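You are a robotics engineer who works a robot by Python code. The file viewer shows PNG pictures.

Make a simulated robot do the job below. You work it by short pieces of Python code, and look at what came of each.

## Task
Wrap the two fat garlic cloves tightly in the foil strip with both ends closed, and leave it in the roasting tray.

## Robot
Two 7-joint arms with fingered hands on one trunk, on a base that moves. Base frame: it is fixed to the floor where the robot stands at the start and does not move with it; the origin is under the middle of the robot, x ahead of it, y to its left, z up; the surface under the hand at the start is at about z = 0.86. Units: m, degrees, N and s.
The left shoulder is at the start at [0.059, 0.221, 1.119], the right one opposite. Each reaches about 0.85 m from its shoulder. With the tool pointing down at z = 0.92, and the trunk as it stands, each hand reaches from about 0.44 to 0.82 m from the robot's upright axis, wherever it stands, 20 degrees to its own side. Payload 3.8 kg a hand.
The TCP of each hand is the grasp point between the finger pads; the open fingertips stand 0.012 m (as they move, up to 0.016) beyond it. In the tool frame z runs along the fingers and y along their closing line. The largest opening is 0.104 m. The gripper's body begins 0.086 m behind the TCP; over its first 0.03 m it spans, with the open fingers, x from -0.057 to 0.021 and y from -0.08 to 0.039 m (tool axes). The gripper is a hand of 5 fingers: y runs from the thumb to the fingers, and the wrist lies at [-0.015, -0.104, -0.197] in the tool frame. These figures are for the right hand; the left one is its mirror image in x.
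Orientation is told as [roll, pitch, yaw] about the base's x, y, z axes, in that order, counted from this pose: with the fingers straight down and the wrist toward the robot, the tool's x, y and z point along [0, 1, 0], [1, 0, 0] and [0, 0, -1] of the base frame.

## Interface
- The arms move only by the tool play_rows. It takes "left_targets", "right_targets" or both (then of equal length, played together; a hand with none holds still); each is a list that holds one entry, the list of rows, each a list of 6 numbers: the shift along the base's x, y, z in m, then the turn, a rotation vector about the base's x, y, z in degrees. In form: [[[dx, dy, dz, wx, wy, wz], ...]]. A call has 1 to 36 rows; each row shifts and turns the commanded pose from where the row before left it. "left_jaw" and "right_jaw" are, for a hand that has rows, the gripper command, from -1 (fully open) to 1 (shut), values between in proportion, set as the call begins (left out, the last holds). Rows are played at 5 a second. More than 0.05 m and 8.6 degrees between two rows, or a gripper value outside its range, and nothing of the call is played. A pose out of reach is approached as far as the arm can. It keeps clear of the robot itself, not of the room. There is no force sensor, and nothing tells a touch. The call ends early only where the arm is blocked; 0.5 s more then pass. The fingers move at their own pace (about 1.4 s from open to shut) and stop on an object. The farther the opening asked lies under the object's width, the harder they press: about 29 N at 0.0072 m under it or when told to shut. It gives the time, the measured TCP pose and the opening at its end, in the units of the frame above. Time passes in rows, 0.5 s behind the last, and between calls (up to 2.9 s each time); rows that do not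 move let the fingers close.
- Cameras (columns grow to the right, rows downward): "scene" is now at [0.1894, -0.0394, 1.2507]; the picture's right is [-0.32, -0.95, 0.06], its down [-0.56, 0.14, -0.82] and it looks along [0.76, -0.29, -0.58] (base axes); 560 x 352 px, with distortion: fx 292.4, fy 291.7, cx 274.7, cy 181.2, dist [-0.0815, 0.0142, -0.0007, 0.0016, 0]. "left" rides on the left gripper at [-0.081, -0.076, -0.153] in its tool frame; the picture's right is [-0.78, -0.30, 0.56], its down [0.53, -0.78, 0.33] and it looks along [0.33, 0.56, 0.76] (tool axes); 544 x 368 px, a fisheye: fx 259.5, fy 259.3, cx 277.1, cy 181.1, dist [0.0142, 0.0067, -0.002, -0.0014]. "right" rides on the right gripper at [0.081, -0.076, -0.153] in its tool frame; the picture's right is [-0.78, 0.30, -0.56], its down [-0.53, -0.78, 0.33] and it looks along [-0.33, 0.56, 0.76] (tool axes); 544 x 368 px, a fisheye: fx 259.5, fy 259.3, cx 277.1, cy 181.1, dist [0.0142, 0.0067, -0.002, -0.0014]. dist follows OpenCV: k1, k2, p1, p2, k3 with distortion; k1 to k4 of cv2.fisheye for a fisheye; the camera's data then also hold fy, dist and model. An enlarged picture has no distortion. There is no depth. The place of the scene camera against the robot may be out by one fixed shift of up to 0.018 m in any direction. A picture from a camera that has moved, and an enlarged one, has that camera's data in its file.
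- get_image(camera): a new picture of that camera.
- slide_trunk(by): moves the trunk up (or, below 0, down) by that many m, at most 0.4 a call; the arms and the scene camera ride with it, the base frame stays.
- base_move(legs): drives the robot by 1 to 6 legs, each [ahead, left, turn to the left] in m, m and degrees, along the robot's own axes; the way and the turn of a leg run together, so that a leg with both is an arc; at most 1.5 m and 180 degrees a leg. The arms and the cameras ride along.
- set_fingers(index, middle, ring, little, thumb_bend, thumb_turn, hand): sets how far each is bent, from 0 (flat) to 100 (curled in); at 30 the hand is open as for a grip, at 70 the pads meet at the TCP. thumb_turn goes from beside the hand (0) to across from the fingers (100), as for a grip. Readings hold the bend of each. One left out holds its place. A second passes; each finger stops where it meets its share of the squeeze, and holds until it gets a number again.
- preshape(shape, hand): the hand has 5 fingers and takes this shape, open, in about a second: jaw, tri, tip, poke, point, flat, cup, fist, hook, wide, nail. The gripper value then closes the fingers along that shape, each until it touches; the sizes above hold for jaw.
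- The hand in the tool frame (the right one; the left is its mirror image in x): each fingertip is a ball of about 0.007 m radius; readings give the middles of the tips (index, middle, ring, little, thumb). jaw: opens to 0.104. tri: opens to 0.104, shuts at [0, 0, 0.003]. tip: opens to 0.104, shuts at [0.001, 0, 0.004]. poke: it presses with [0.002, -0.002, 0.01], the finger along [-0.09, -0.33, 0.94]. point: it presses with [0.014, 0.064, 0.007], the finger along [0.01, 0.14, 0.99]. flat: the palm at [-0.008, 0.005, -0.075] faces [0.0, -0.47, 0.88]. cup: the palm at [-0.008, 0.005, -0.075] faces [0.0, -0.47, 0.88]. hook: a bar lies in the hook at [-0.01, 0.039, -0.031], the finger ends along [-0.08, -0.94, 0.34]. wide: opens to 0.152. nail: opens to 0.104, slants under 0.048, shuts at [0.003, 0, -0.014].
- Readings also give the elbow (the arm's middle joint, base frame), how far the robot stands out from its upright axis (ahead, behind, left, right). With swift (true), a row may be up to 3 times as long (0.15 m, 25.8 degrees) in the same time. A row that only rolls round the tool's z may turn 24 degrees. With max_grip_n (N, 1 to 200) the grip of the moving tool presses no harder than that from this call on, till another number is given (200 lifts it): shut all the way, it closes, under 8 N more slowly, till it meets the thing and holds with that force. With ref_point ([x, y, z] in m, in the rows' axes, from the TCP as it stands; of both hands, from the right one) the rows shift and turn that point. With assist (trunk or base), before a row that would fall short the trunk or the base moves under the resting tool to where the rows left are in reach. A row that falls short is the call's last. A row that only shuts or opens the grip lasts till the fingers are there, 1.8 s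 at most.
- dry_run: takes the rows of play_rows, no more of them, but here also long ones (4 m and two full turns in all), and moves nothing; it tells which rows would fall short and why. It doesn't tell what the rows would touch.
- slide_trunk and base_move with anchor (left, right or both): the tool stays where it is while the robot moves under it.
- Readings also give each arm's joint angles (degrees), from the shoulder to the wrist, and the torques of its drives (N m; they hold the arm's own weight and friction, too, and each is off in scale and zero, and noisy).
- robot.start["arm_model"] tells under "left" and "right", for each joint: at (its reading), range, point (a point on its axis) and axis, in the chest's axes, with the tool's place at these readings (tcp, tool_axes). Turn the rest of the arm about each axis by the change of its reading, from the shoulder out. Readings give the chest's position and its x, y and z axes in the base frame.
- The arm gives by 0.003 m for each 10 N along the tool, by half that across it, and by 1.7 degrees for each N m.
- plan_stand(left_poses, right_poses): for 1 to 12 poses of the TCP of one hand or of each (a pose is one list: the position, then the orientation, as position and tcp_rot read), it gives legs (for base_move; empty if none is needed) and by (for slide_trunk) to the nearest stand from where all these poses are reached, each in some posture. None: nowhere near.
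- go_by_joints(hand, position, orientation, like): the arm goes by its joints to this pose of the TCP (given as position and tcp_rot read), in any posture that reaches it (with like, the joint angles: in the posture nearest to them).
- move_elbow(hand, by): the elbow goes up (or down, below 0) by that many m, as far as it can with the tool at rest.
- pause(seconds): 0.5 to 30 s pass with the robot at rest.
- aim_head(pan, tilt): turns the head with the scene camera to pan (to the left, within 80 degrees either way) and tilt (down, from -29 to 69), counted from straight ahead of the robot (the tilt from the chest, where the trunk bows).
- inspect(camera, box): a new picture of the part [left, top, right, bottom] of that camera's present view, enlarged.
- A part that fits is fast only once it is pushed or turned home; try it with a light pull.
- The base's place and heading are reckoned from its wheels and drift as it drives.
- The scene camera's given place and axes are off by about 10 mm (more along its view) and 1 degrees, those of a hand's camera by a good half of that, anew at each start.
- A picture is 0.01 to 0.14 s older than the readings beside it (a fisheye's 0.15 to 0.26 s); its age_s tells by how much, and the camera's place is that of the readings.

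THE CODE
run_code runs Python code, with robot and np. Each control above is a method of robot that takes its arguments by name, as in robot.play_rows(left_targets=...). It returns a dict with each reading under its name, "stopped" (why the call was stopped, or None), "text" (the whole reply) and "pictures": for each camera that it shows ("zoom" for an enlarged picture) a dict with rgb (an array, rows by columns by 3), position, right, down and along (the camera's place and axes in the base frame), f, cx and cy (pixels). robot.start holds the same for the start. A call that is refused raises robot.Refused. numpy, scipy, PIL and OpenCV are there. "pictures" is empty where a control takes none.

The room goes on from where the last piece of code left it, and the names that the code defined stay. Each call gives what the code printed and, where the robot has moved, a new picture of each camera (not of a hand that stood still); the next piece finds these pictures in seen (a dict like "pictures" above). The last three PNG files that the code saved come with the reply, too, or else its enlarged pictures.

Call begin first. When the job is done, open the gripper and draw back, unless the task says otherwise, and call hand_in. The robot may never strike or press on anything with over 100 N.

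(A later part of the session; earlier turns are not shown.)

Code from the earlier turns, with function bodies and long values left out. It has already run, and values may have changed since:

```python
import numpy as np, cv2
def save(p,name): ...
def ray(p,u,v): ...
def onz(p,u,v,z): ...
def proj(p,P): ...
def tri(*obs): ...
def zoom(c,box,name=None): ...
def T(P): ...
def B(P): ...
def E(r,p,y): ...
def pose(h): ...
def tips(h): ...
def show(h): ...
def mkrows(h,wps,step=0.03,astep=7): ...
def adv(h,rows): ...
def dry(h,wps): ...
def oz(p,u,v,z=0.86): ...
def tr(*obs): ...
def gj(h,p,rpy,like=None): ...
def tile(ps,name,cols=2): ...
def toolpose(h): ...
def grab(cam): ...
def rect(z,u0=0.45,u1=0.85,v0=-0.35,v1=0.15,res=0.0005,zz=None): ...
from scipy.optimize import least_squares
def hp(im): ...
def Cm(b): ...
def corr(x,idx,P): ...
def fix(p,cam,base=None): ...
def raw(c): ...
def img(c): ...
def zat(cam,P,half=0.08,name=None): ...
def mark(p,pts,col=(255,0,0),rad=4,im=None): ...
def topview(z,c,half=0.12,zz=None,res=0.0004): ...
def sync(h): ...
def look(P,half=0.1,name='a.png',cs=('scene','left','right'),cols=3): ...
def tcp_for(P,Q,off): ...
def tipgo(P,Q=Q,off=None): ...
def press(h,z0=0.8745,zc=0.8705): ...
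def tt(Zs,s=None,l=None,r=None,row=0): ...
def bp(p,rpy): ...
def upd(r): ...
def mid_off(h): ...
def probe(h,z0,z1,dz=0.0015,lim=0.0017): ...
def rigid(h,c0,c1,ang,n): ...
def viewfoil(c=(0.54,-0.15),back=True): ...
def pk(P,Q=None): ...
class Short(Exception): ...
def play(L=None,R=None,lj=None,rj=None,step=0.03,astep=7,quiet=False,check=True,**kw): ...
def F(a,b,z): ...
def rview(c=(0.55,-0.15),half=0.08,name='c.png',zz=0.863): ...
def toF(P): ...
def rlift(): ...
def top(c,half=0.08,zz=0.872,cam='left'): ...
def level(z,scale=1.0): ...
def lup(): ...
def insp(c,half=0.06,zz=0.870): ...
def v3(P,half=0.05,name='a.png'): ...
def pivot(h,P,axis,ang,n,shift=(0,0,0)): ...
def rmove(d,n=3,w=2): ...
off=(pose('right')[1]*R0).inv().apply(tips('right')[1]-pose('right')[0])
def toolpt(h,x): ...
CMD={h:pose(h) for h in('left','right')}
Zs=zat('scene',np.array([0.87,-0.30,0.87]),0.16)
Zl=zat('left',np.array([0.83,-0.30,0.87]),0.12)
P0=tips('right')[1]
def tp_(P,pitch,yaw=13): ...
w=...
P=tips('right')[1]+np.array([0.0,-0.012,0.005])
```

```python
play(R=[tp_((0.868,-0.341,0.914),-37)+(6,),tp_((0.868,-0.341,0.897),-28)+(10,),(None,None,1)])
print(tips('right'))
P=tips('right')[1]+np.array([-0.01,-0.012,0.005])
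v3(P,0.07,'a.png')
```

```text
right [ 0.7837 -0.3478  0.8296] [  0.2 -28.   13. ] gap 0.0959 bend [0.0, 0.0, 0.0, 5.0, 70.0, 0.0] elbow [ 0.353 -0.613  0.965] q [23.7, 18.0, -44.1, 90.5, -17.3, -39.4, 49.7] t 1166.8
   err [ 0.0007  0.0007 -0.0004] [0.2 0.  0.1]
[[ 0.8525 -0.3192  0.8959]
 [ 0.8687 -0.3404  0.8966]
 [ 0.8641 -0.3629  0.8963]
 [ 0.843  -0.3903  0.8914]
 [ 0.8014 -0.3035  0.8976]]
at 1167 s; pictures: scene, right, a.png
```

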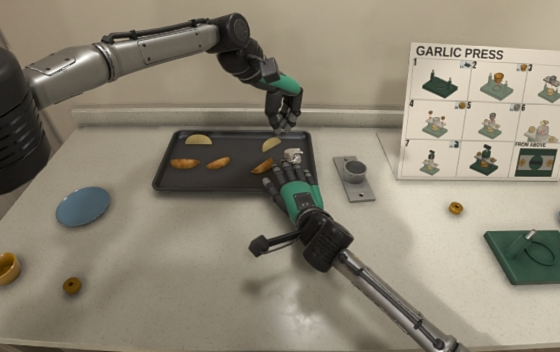

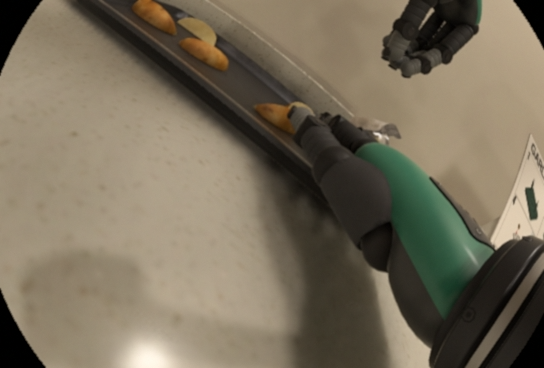

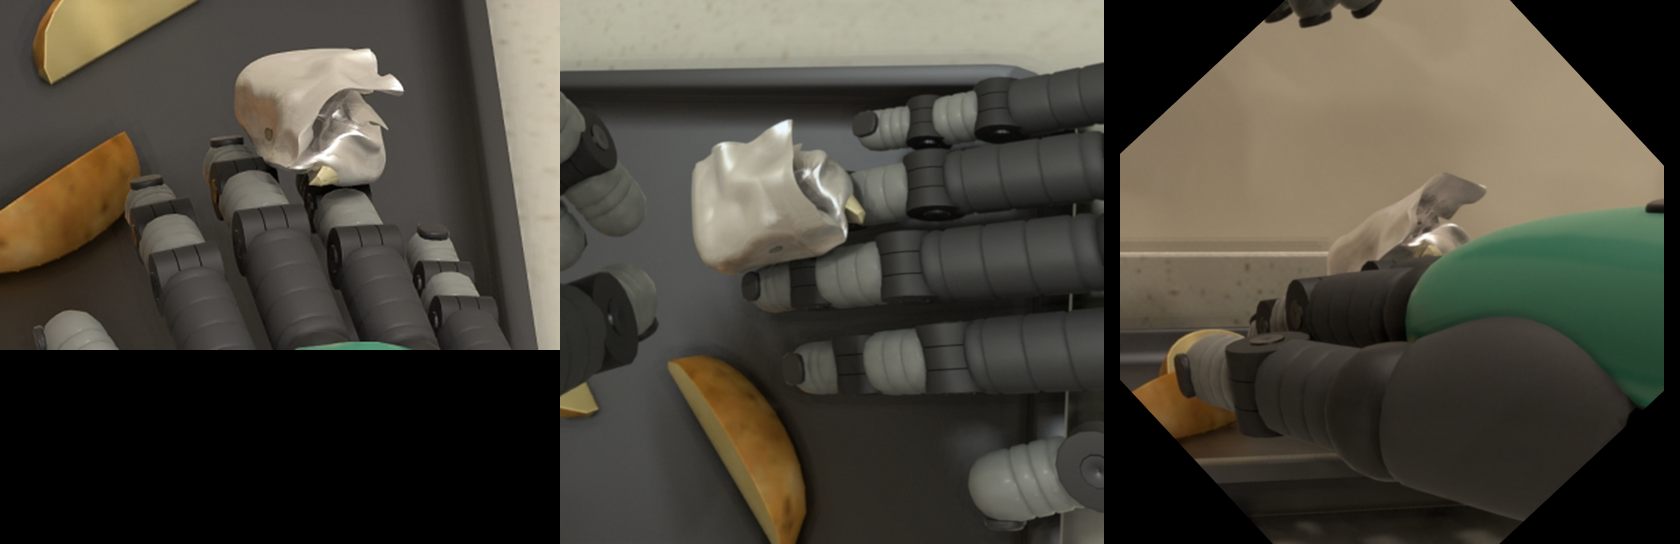

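```python
play(R=[tp_((0.866,-0.340,0.886),-21)+(8,),tp_((0.864,-0.340,0.879),-15)+(8,),(None,None,1)])
print(tips('right'))
P=tips('right')[1]+np.array([-0.0,-0.012,0.005])
v3(P,0.07,'a.png')
```

```text
right [ 0.7685 -0.3495  0.8341] [ -0.  -15.   12.9] gap 0.0959 bend [0.0, 0.0, 0.0, 3.0, 70.0, 0.0] elbow [ 0.382 -0.624  0.981] q [30.1, 19.6, -46.7, 92.8, 0.9, -54.3, 40.8] t 1170.5
   err [0.0021 0.0009 0.0014] [-0.  -0.  -0.1]
[[ 0.85   -0.318   0.8821]
 [ 0.8661 -0.3393  0.8804]
 [ 0.8616 -0.3618  0.8823]
 [ 0.8411 -0.3883  0.8841]
 [ 0.8006 -0.3018  0.8941]]
at 1171 s; pictures: scene, right, a.png
```

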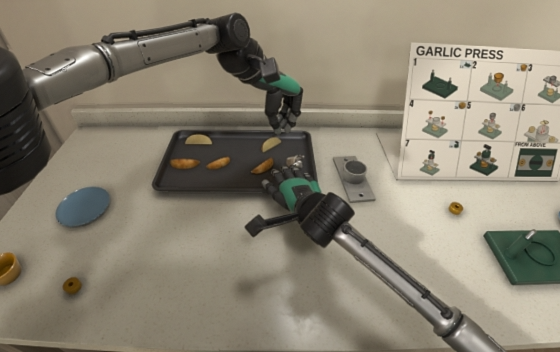

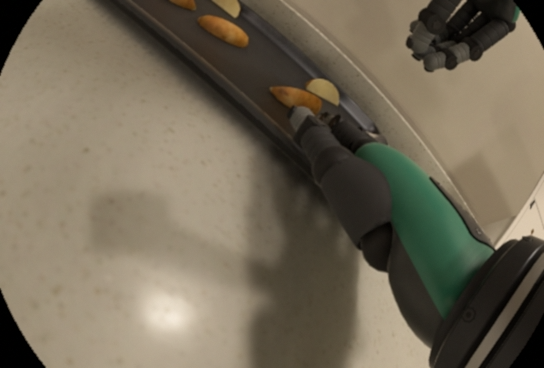

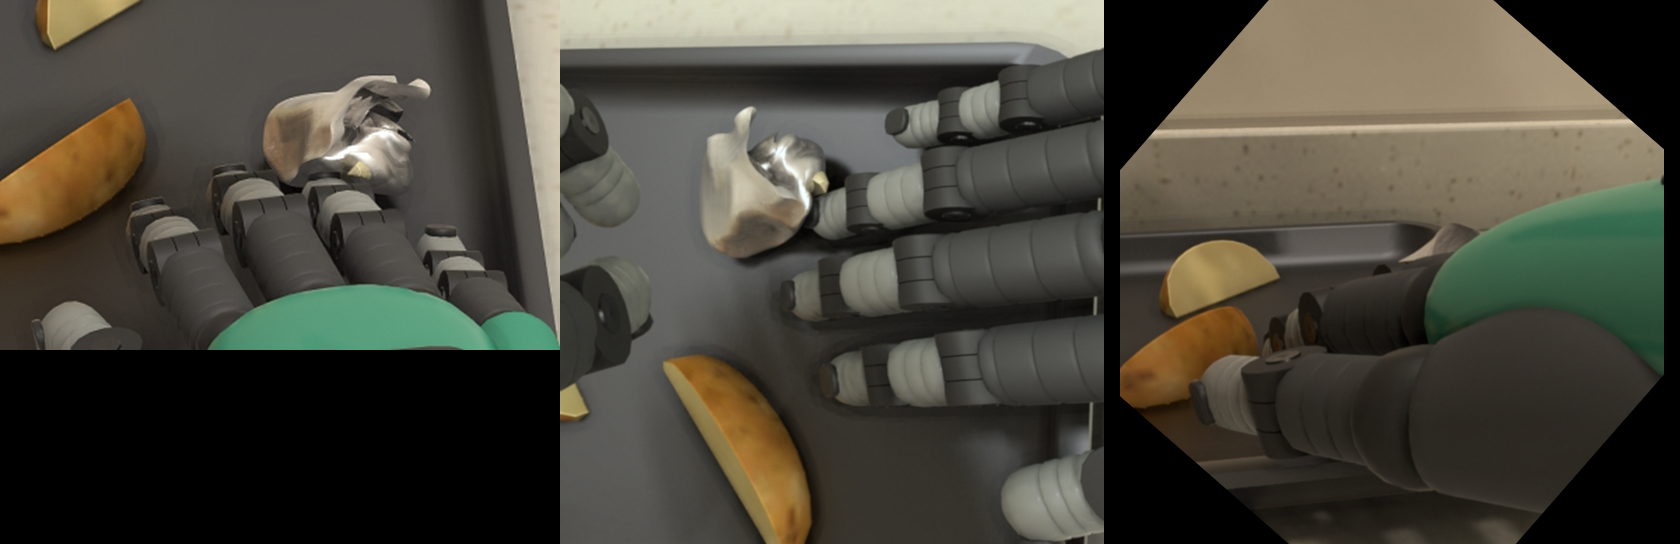

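```python
play(R=[tp_((0.838,-0.344,0.880),-14)+(14,),(None,None,2)])
print(tips('right'))
v3(np.array([0.872,-0.365,0.875]),0.06,'a.png')
```

```text
right [ 0.7399 -0.3551  0.8367] [ -0.2 -14.   13.1] gap 0.0959 bend [0.0, 0.0, 0.0, 3.0, 70.0, 0.0] elbow [ 0.367 -0.634  0.977] q [26.7, 22.0, -46.5, 99.4, 0.1, -57.8, 41.4] t 1174.0
   err [ 0.0003 -0.0005  0.0013] [-0.2 -0.   0.1]
[[ 0.8221 -0.3231  0.8832]
 [ 0.8382 -0.3443  0.8813]
 [ 0.8338 -0.3667  0.8835]
 [ 0.8134 -0.3933  0.8858]
 [ 0.7728 -0.3068  0.8958]]
at 1174 s; pictures: scene, right, a.png
```

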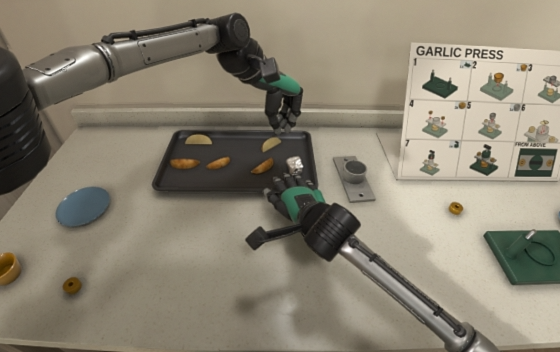

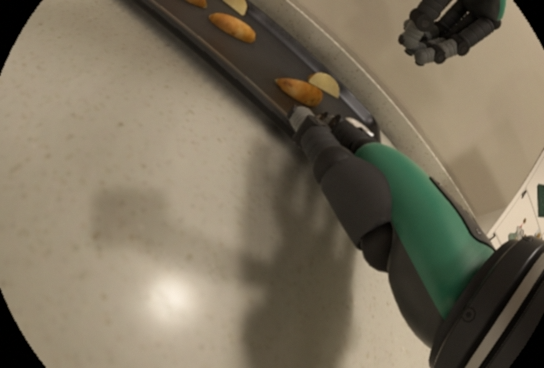

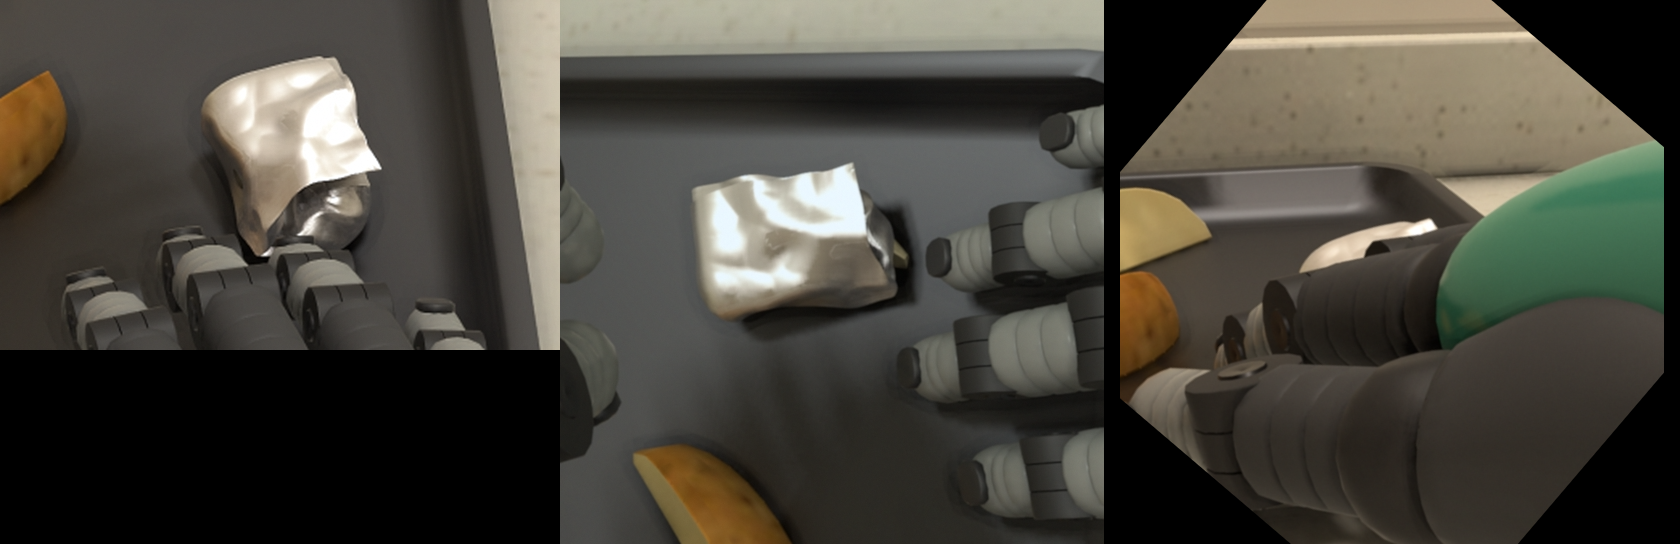

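```python
play(R=[tp_((0.832,-0.346,0.905),-14)+(4,),tp_((0.77,-0.385,0.925),-14)+(6,),(None,None,1)])
PC=np.array([0.872,-0.367,0.875])
Zs=v3(PC,0.045,'a.png')
```

```text
right [ 0.6711 -0.3971  0.8792] [ -0.2 -14.2  13. ] gap 0.0959 bend [0.0, 0.0, 0.0, 2.0, 70.0, 0.0] elbow [ 0.321 -0.693  0.985] q [18.1, 34.4, -42.5, 121.4, 2.5, -65.5, 43.2] t 1176.4
   err [-0.0006 -0.0015 -0.0012] [-0.1 -0.2 -0. ]
at 1176 s; pictures: scene, right, a.png
```

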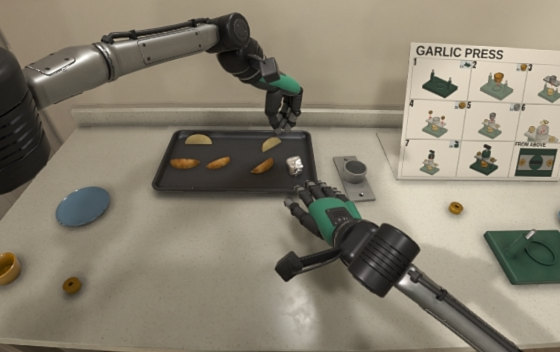

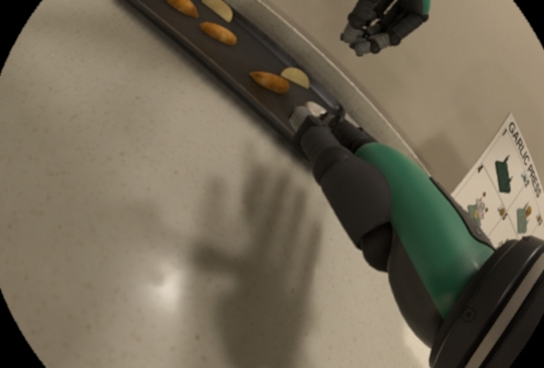

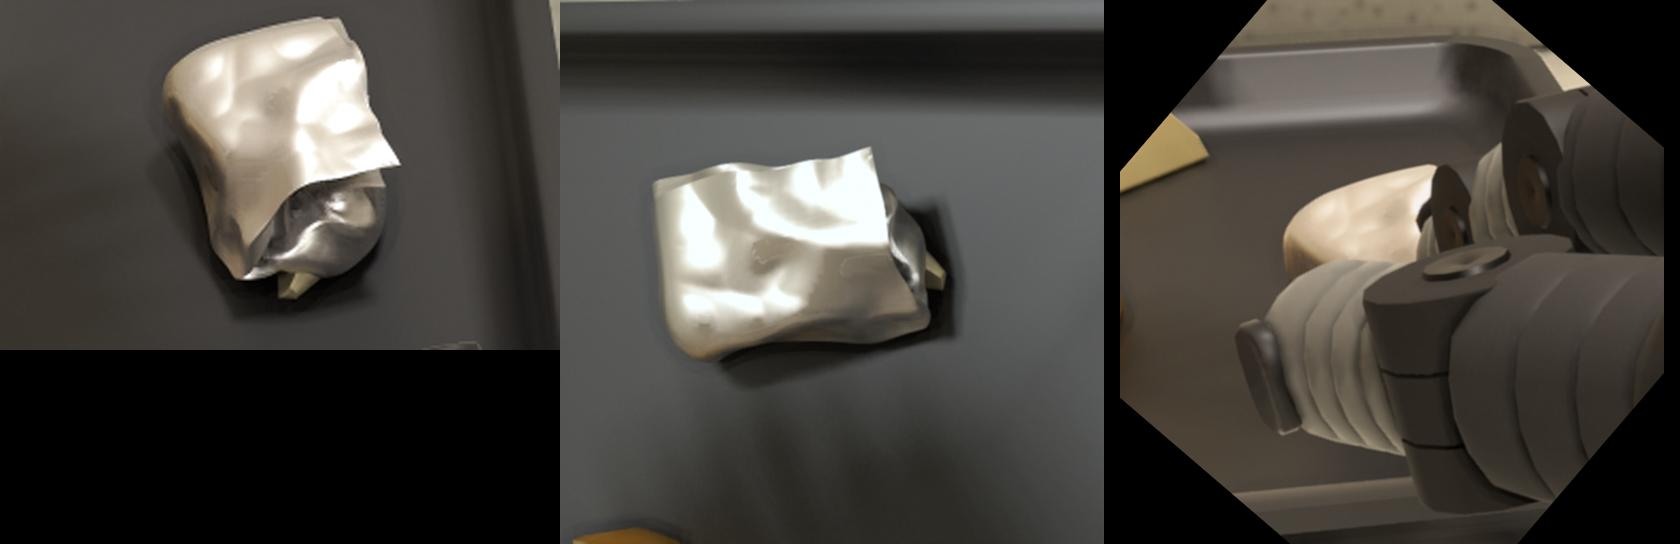

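```python
p,q=CMD['right']
play(R=[(p+np.array([0,-0.02,0.09]),None)],quiet=True)
r=upd(robot.preshape(shape='jaw',hand='right'))
CMD['right']=pose('right')
Qv=E(0,-30,65)
print(dry('right',[(np.array([0.85,-0.47,0.96]),Qv)])['text'])
```

```text
every row is in reach
right fingertips at the last pose, as now bent (base frame): [[0.642, -0.717, 0.987], [0.658, -0.727, 0.99], [0.669, -0.74, 0.995], [0.667, -0.763, 1.008], [0.57, -0.783, 0.931]]
every row is in reach
right fingertips at the last pose, as now bent (base frame): [[0.642, -0.717, 0.987], [0.658, -0.727, 0.99], [0.669, -0.74, 0.995], [0.667, -0.763, 1.008], [0.57, -0.783, 0.931]]
at 1179 s; pictures: scene, right
```

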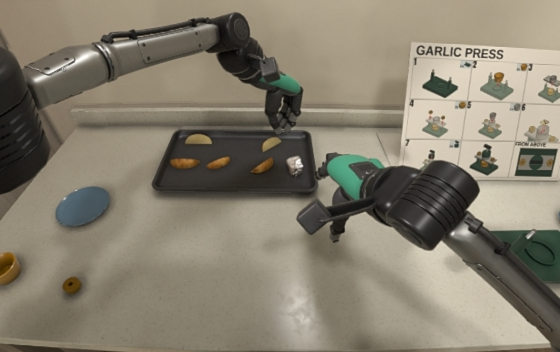

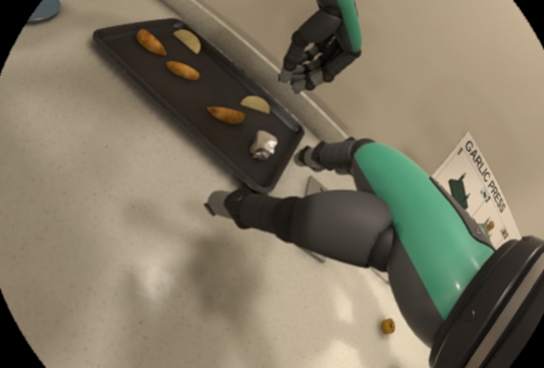

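```python
S=seen['scene']
print('card bottom',oz(S,399,180,0.861),oz(S,555,182,0.861),'flange',oz(S,355,200,0.861),oz(S,347,157,0.861))
for yaw,P in [(60,(0.83,-0.44,0.965)),(75,(0.84,-0.43,0.965))]:
    Q=E(0,-25,yaw)
    R0m=np.array([[0,1,0],[1,0,0],[0,0,-1]]).T
    print(yaw,'wrist',np.array(P)+Q.apply(R0m@np.array([-0.015,-0.104,-0.197])),'cam',np.array(P)+Q.apply(R0m@np.array([0.081,-0.076,-0.153])))
```

```text
card bottom [ 0.8513 -0.6185  0.861 ] [ 0.8466 -1.0265  0.861 ] flange [ 0.7855 -0.4986  0.861 ] [ 0.9378 -0.5067  0.861 ]
60 wrist [ 0.7542 -0.6012  1.0996] cam [ 0.6931 -0.5151  1.0715]
75 wrist [ 0.8085 -0.6053  1.0996] cam [ 0.7272 -0.538   1.0715]
at 1179 s; pictures: none, as the robot has not moved
```

```python
play(R=[(np.array([0.83,-0.44,0.96]),E(0,-25,60)),(None,None,1)])
Zs=v3(PC,0.04,'a.png')
```

```text
right [ 0.8285 -0.4418  0.9607] [  0.3 -25.1  59.6] gap 0.0993 bend [30.0, 30.0, 30.0, 30.0, 30.0, 97.0] elbow [ 0.436 -0.685  1.056] q [48.5, 32.0, -34.5, 72.7, 92.0, -55.2, -52.9] t 1180.7
   err [-0.0015 -0.0018  0.0007] [ 0.2  0.2 -0.3]
at 1181 s; pictures: scene, right, a.png
```

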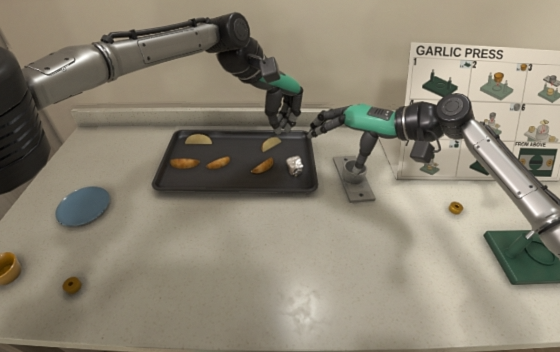

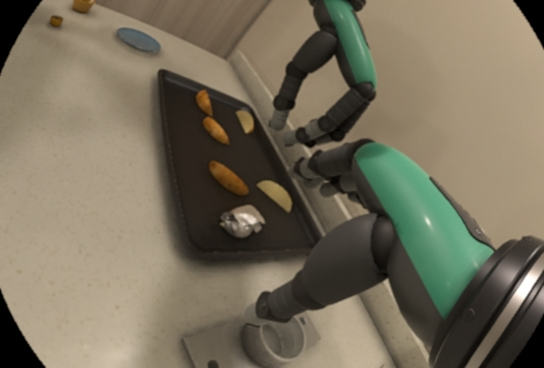

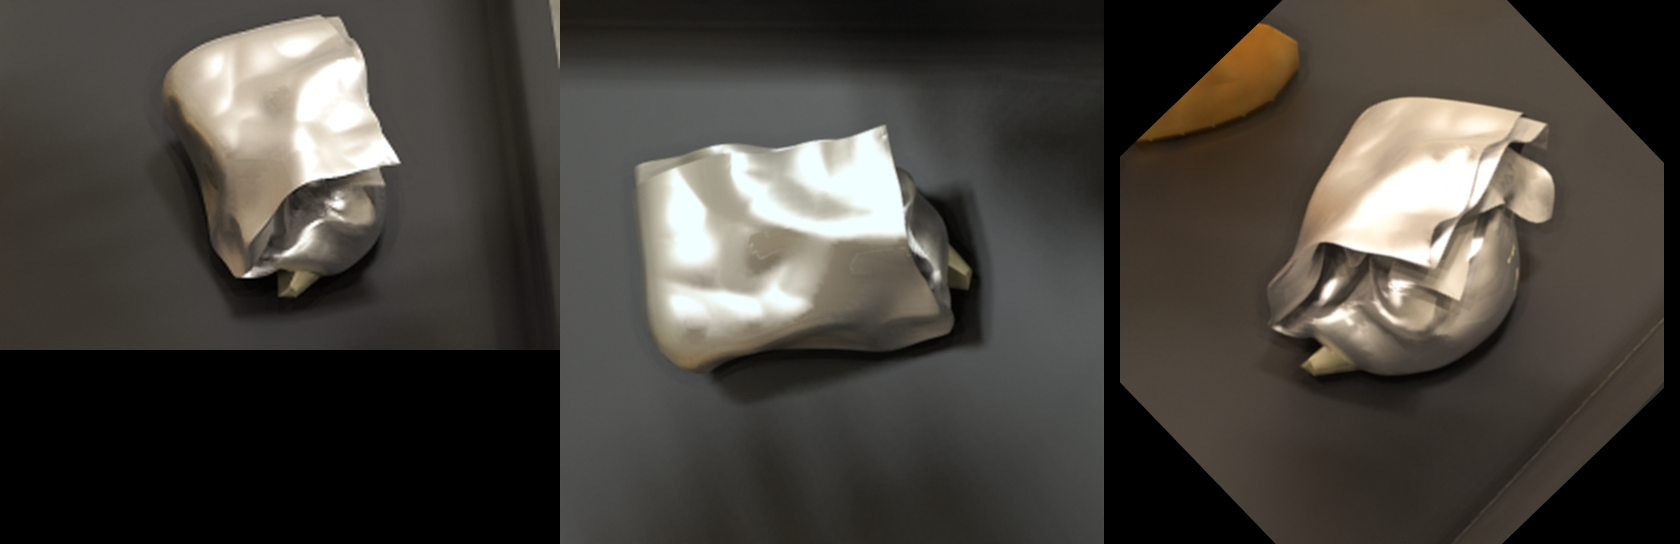

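```python
print('point',tt(Zs,s=(290,293),l=(968,278),r=(1308,367)))
print('point root',tt(Zs,s=(300,274),l=(950,268),r=(1345,355)))
print('tab rear-right corner',tt(Zs,s=(400,163),l=(885,126),r=(1427,264)))
print('tab rear-left corner',tt(Zs,s=(243,277),l=(952,330),r=(1272,327)))
print('tab front-right',tt(Zs,s=(322,16),l=(637,166),r=(1522,112)))
print('2nd layer corner',tt(Zs,s=(385,186),r=(1460,299)))
print('tab rear mid',tt(Zs,s=(298,187),l=(905,235),r=(1325,243)))
for px in [(645,200),(650,300),(700,370),(940,230),(915,180)]:
    print(px,oz(Zs[1],px[0]-560,px[1],0.876))
```

```text
point (array([ 0.8602, -0.371 ,  0.8567]), [0.0035, 0.0047, 0.0043])
point root (array([ 0.8622, -0.3721,  0.8608]), [0.0024, 0.0052, 0.0052])
tab rear-right corner (array([ 0.8554, -0.3835,  0.8953]), [0.0013, 0.0011, 0.0009])
tab rear-left corner (array([ 0.8605, -0.3627,  0.8564]), [0.0053, 0.0035, 0.0038])
tab front-right (array([ 0.8755, -0.3687,  0.9115]), [0.0039, 0.0094, 0.0075])
2nd layer corner (array([ 0.8652, -0.3823,  0.8846]), [0.0035, 0.0035])
tab rear mid (array([ 0.8547, -0.3694,  0.8843]), [0.0035, 0.0015, 0.0042])
Traceback (most recent call last):
  File "code220", line 9, in <module>
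    print(px,oz(Zs[1],px[0]-560,px[1],0.876))
                ~~^^^
KeyError: 1
at 1181 s; pictures: none, as the robot has not moved
```

```python
print(Zs.keys())
play(L=[(np.array([0.875,-0.285,0.975]),E(0,0,-60))],R=[(np.array([0.82,-0.43,0.99]),E(0,-15,55))],quiet=True)
play(R=[(np.array([0.835,-0.40,0.975]),E(0,0,50)),(None,None,3)],rj=0.9,max_grip_n=8)
print(tips('right'))
play(R=[(np.array([0.858,-0.378,0.925]),None),(None,None,1)])
print(tips('right'))
Zs=v3(PC+np.array([0,0,0.015]),0.05,'a.png')
```

```text
dict_keys(['scene', 'left', 'right'])
right [ 0.8336 -0.4001  0.975 ] [ 0.2  0.  49.6] gap 0.0068 bend [67.0, 67.0, 67.0, 67.0, 67.0, 100.0] elbow [ 0.491 -0.638  1.114] q [66.2, 23.8, -50.6, 68.6, 67.1, -68.3, -18.4] t 1183.9
   err [-0.0014 -0.0001  0.    ] [ 0.1  0.2 -0.4]
[[ 0.8355 -0.3885  0.9704]
 [ 0.8492 -0.3982  0.9718]
 [ 0.862  -0.4096  0.9738]
 [ 0.8738 -0.4181  0.9867]
 [ 0.825  -0.4097  0.9722]]
right [ 0.858  -0.3775  0.9248] [ 0.2  0.  49.6] gap 0.0042 bend [68.0, 68.0, 68.0, 68.0, 68.0, 100.0] elbow [ 0.5   -0.599  1.108] q [66.2, 15.5, -51.8, 54.1, 65.9, -61.9, -24.9] t 1185.0
   err [-0.      0.0005 -0.0002] [ 0.1  0.2 -0.4]
[[ 0.8594 -0.3671  0.9207]
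 [ 0.8727 -0.3773  0.9211]
 [ 0.8863 -0.3882  0.9243]
 [ 0.8984 -0.3962  0.9367]
 [ 0.8511 -0.3863  0.9213]]
at 1185 s; pictures: scene, right, left, a.png
```

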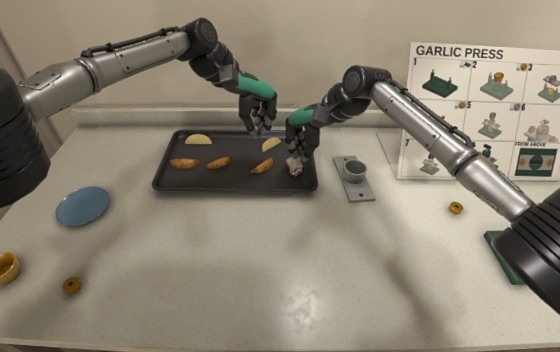

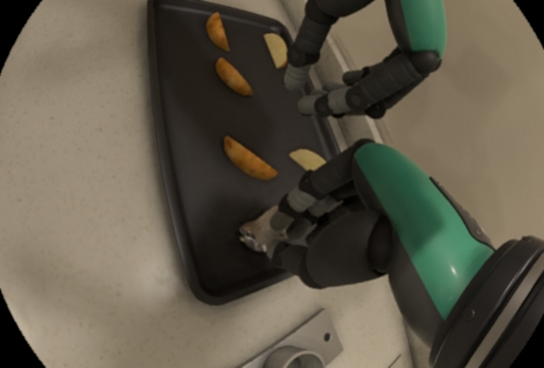

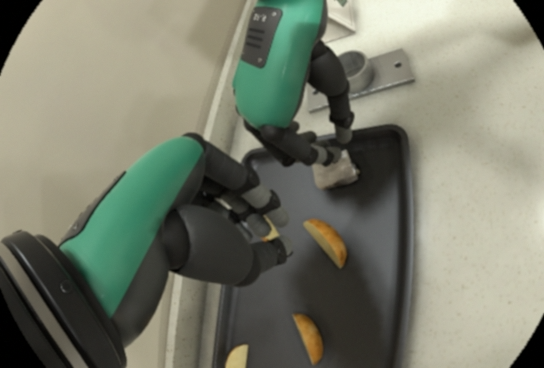

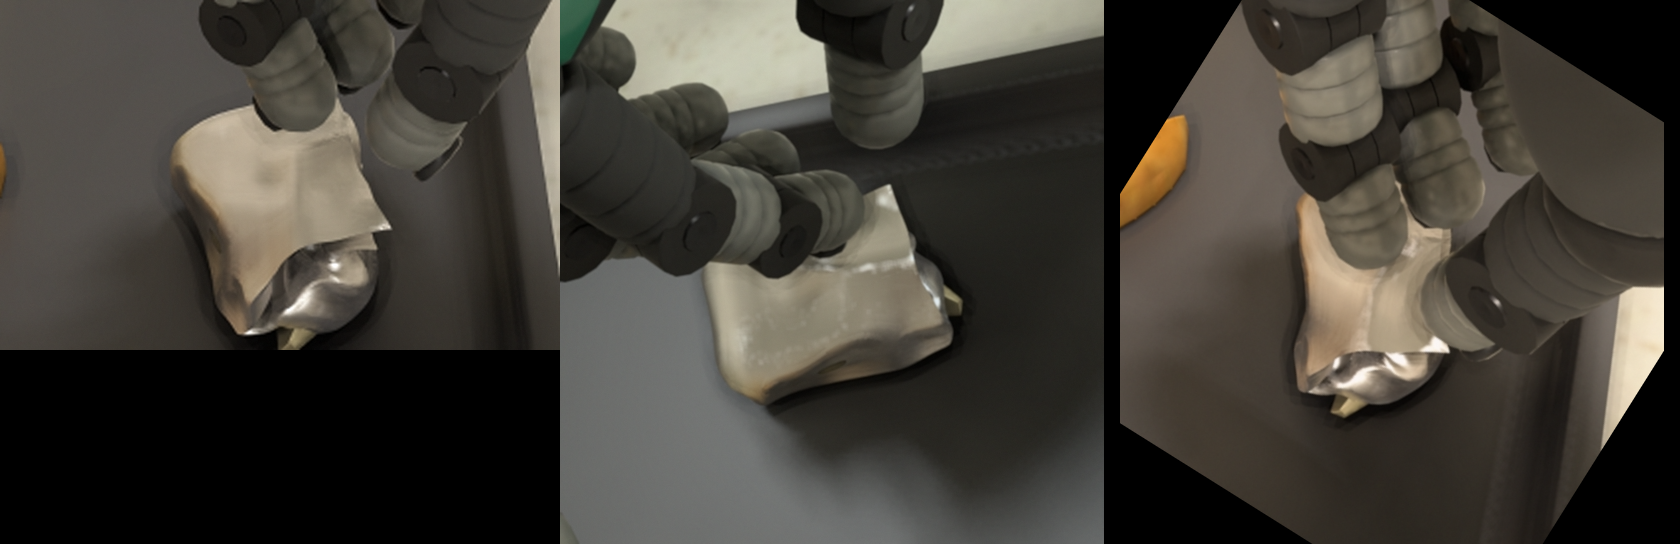

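```python
def pj(Z,P):
    d=B(np.array(P))-np.array(Z['position'])
    x=d@np.array(Z['right']);y=d@np.array(Z['down']);z=d@np.array(Z['along'])
    return np.array([Z['cx']+Z['f']*x/z,Z['cy']+Z['f']*y/z])
OFFX={'scene':0,'left':560,'right':1120}
tp=tips('right')
for c in Zs:
    print(c,[ (pj(Zs[c],tp[i])+[OFFX[c],0]).round(0).tolist() for i in (0,1,4)], Zs[c]['f'], Zs[c]['rgb'].shape)
def tric(Zs,obs,corr):
    def res(P): return np.concatenate([(pj(Zs[c],P)+[OFFX[c],0]+corr[c]-np.array(o))/Zs[c]['f']*np.linalg.norm(B(P)-np.array(Zs[c]['position'])) for c,o in obs.items()])*1000
    s=least_squares(res,PC); return s.x.round(4),np.abs(s.fun).max().round(1)
```

```text
scene [[303.0, 92.0], [360.0, 42.0], [419.0, 123.0]] 3775.4 (350, 560, 3)
left [[820.0, 209.0], [753.0, 165.0], [871.0, 100.0]] 1373.9 (544, 544, 3)
right [[1433.0, 238.0], [1512.0, 281.0], [1429.0, 366.0]] 1134.4 (544, 544, 3)
at 1185 s; pictures: none, as the robot has not moved
```

```python
corr={'scene':np.array([-6,13]),'left':np.array([8,4])}
for nm,s_,l_ in [('tab rear-right',(390,230),(891,185)),('tab rear-left',(243,333),(951,345)),('point',(288,352),(960,307)),('tab rear mid',(298,247),(914,268)),('nose left',(174,155),(735,385)),('nose top mid',(255,105),(706,280))]:
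    print(nm,tric(Zs,{'scene':s_,'left':l_},corr))
lv=level(Zs['right']); print(type(lv), lv.keys() if isinstance(lv,dict) else None)
```

```text
tab rear-right (array([ 0.8589, -0.385 ,  0.8934]), np.float64(0.0))
tab rear-left (array([ 0.8533, -0.3597,  0.8729]), np.float64(0.5))
point (array([ 0.8526, -0.3683,  0.8695]), np.float64(0.0))
tab rear mid (array([ 0.8544, -0.3682,  0.8924]), np.float64(0.6))
nose left (array([ 0.8934, -0.3492,  0.8816]), np.float64(1.4))
nose top mid (array([ 0.8927, -0.3647,  0.8963]), np.float64(3.0))
<class 'numpy.ndarray'> None
at 1185 s; pictures: none, as the robot has not moved
```

```python
play(R=[(np.array([0.865,-0.376,0.910]),None,4),(np.array([0.865,-0.376,0.900]),None,5),(None,None,1)])
print(tips('right'))
Zs=v3(PC+np.array([0,0,0.008]),0.045,'a.png')
```

```text
right [ 0.8649 -0.3759  0.9014] [ 0.2  0.  49.6] gap 0.0042 bend [68.0, 68.0, 68.0, 68.0, 68.0, 100.0] elbow [ 0.503 -0.587  1.104] q [65.8, 12.7, -51.6, 47.9, 66.2, -59.0, -28.8] t 1187.1
   err [-0.0001  0.0001  0.0014] [ 0.1  0.2 -0.4]
[[ 0.8663 -0.3655  0.8973]
 [ 0.8796 -0.3758  0.8977]
 [ 0.8932 -0.3866  0.9009]
 [ 0.9053 -0.3947  0.9133]
 [ 0.858  -0.3848  0.8979]]
at 1187 s; pictures: scene, right, a.png
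```

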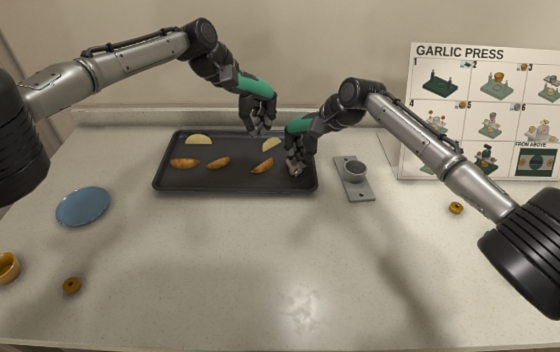

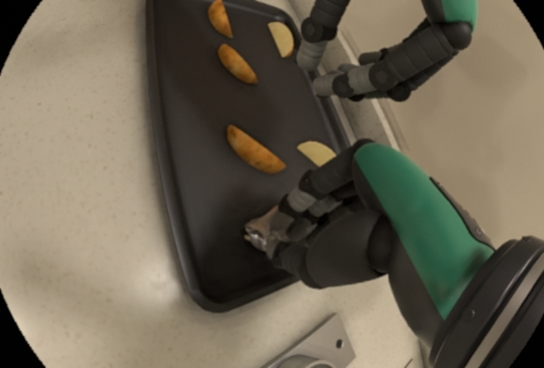

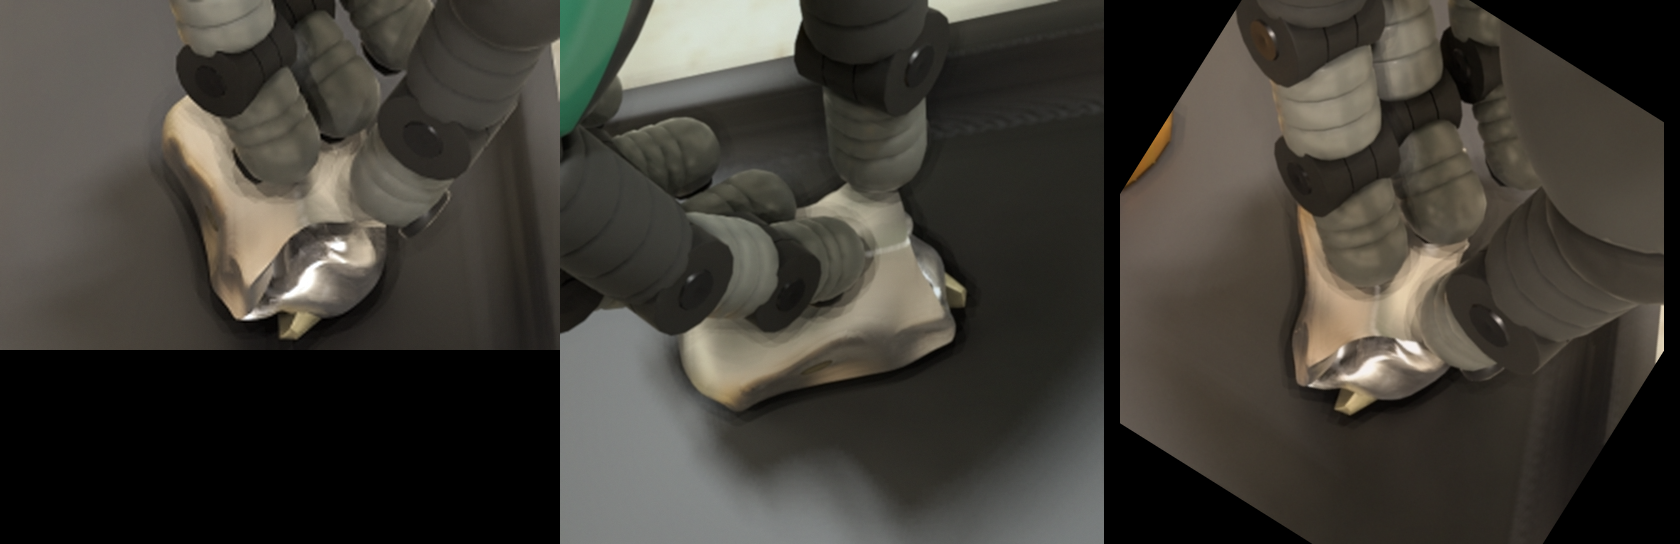

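```python
play(R=[(np.array([0.865,-0.376,0.896]),None,4),(None,None,1)])
print(tips('right'))
Zs=v3(PC+np.array([0,0,0.008]),0.045,'a.png')
```

```text
right [ 0.8657 -0.3749  0.8955] [ 0.2  0.  49.6] gap 0.0042 bend [68.0, 68.0, 68.0, 68.0, 68.0, 100.0] elbow [ 0.502 -0.585  1.1  ] q [65.6, 12.5, -51.6, 47.3, 66.2, -58.6, -29.3] t 1188.6
   err [ 0.0007  0.0011 -0.0005] [ 0.1  0.2 -0.4]
[[ 0.8671 -0.3645  0.8914]
 [ 0.8804 -0.3748  0.8918]
 [ 0.894  -0.3856  0.895 ]
 [ 0.9061 -0.3937  0.9074]
 [ 0.8588 -0.3838  0.892 ]]
at 1189 s; pictures: scene, right, a.png
```

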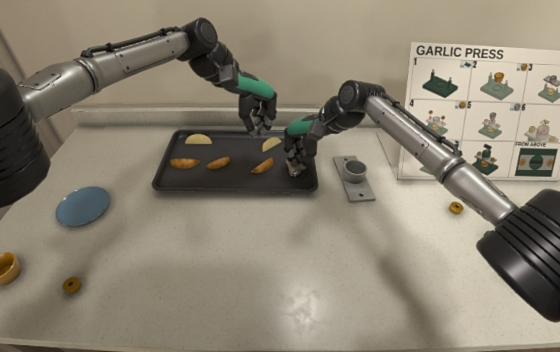

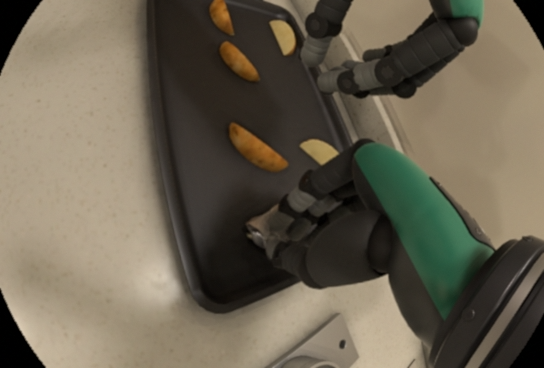

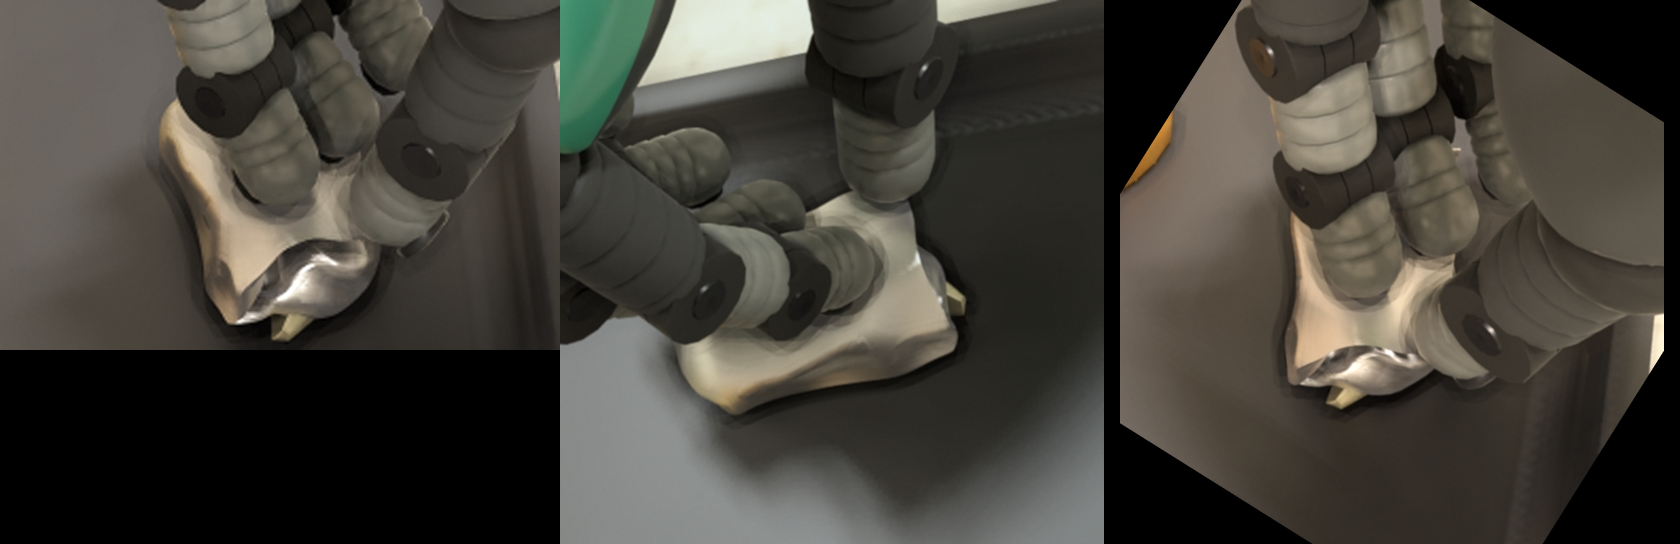

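```python
play(R=[(np.array([0.865,-0.376,0.915]),None,4),(np.array([0.85,-0.42,0.955]),E(0,-22,62)),(None,None,1)],quiet=True)
Zs=v3(PC+np.array([0,0,0.005]),0.04,'a.png')
```

```text
at 1194 s; pictures: scene, right, a.png
```

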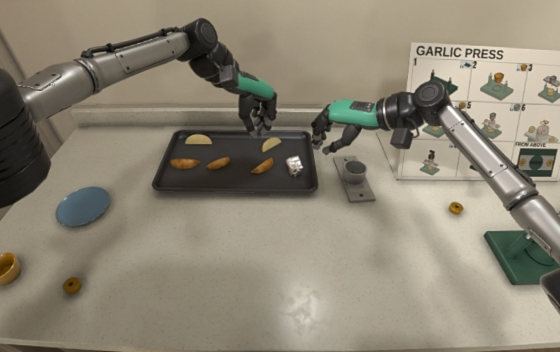

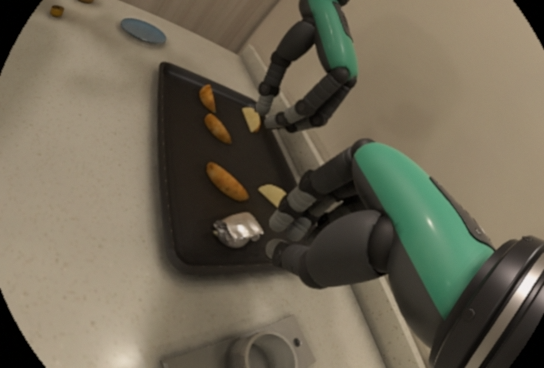

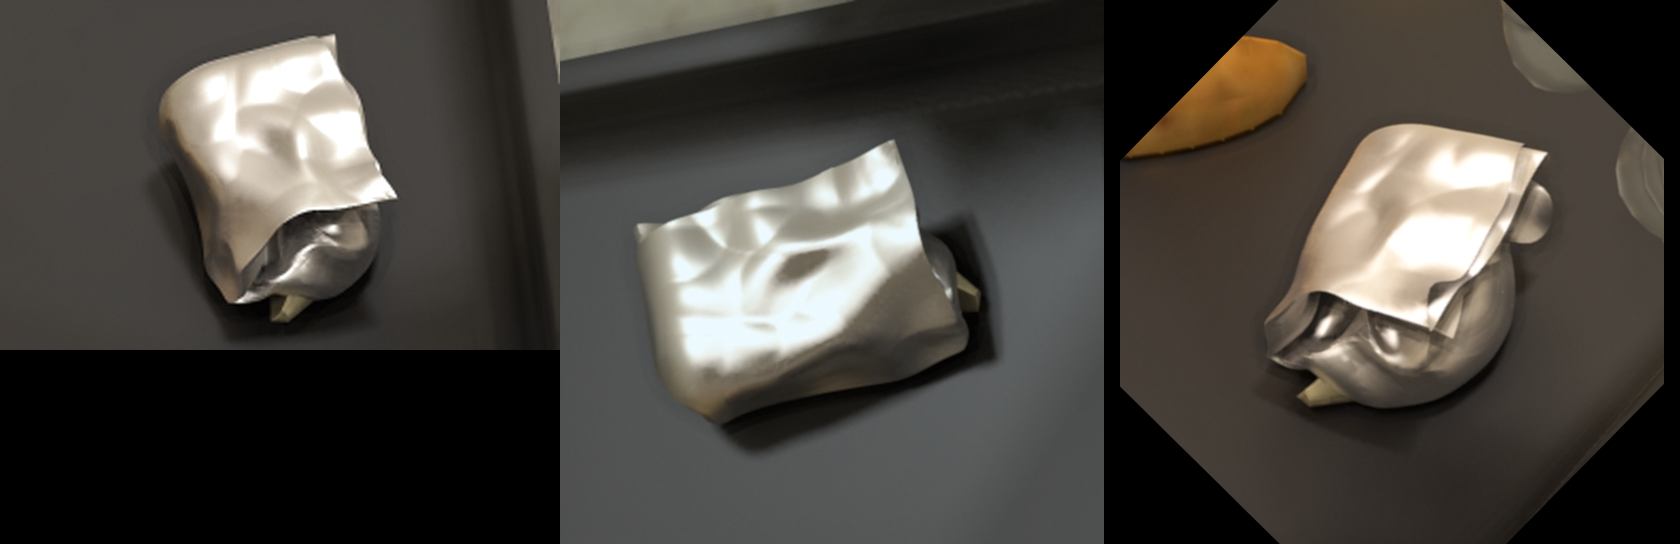

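```python
play(L=[(np.array([0.86,-0.225,0.955]),E(0,0,-70))],quiet=True)
play(R=[(np.array([0.86,-0.39,0.96]),E(0,0,30)),(np.array([0.873,-0.366,0.945]),E(0,0,0)),(None,None,1)])
r=upd(robot.set_fingers(index=43,middle=43,ring=5,little=5,thumb_bend=43,thumb_turn=100,hand='right'))
show('right');print(tips('right'))
Zs=v3(PC+np.array([0,0,0.015]),0.07,'a.png')
```

```text
right [ 0.8704 -0.3657  0.9451] [ 0.3 -0.1 -0.2] gap 0.0042 bend [68.0, 68.0, 68.0, 68.0, 68.0, 100.0] elbow [ 0.504 -0.579  1.107] q [67.0, 11.8, -57.7, 63.2, 29.6, -71.0, 43.7] t 1197.8
   err [-0.0026  0.0003  0.0001] [ 0.3 -0.1 -0.2]
right [ 0.8703 -0.3657  0.9449] [ 0.3 -0.2 -0.1] gap 0.0401 bend [62.0, 62.0, 54.0, 55.0, 46.0, 99.0] elbow [ 0.503 -0.581  1.108] q [67.0, 11.8, -57.7, 63.2, 29.6, -71.0, 43.7] t 1199.0
[[ 0.8874 -0.3603  0.9404]
 [ 0.8899 -0.3764  0.9416]
 [ 0.896  -0.3928  0.9409]
 [ 0.8989 -0.4092  0.9564]
 [ 0.8321 -0.3644  0.9406]]
at 1199 s; pictures: scene, right, left, a.png
```

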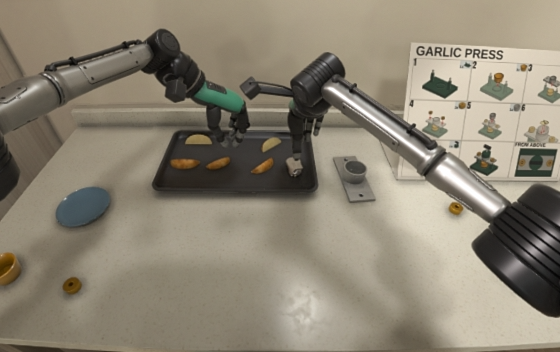

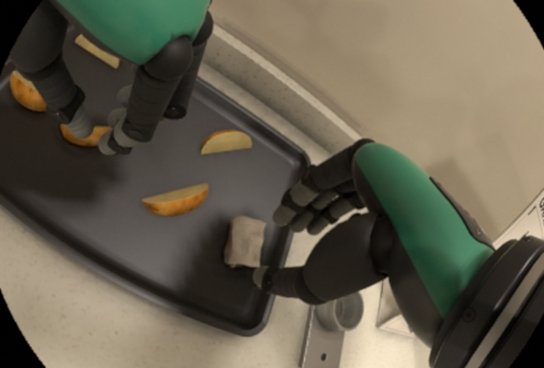

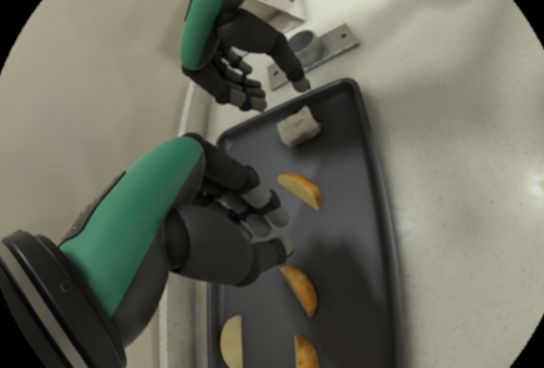

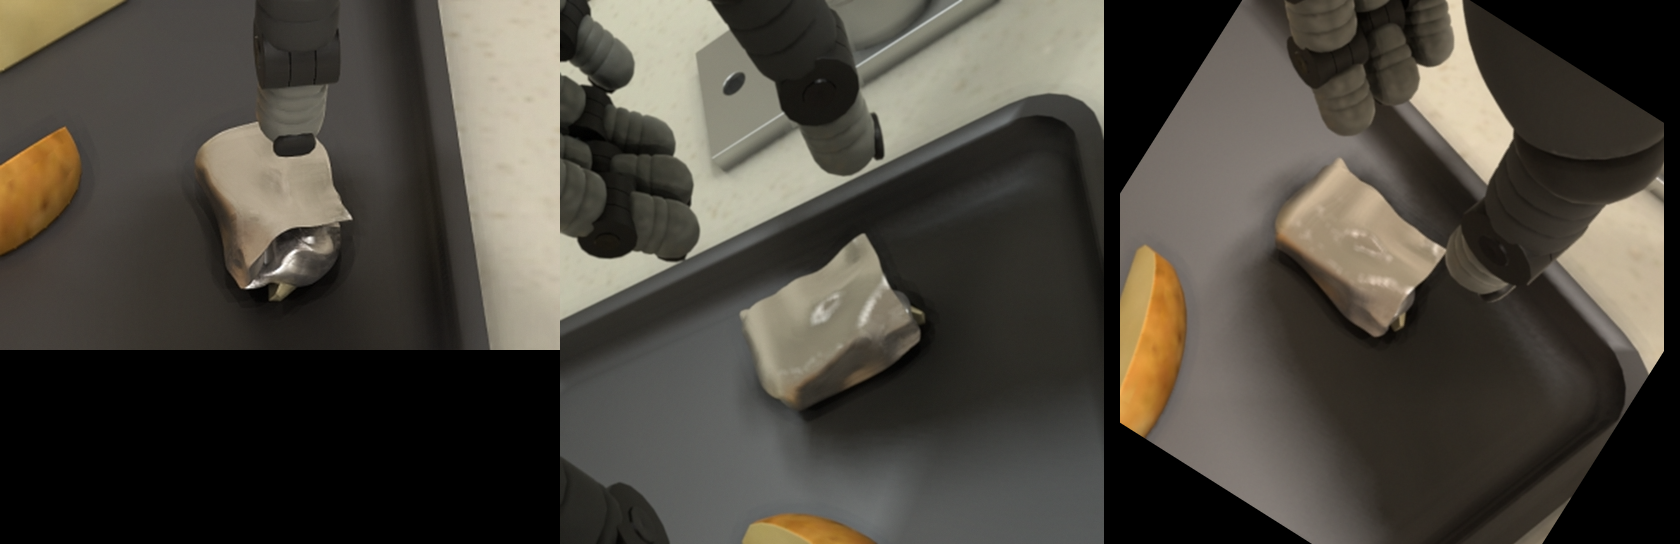

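```python
r=upd(robot.pause(seconds=2.0))
show('right');print(tips('right'))
```

```text
right [ 0.8702 -0.3656  0.9449] [ 0.3 -0.2 -0.1] gap 0.0684 bend [44.0, 44.0, 26.0, 39.0, 41.0, 99.0] elbow [ 0.503 -0.577  1.109] q [67.0, 11.8, -57.7, 63.2, 29.6, -71.0, 43.7] t 1201.0
[[ 0.9105 -0.3598  0.94  ]
 [ 0.9112 -0.3762  0.9411]
 [ 0.935  -0.395   0.9446]
 [ 0.919  -0.4097  0.9605]
 [ 0.827  -0.3657  0.942 ]]
at 1201 s; pictures: scene, right
```

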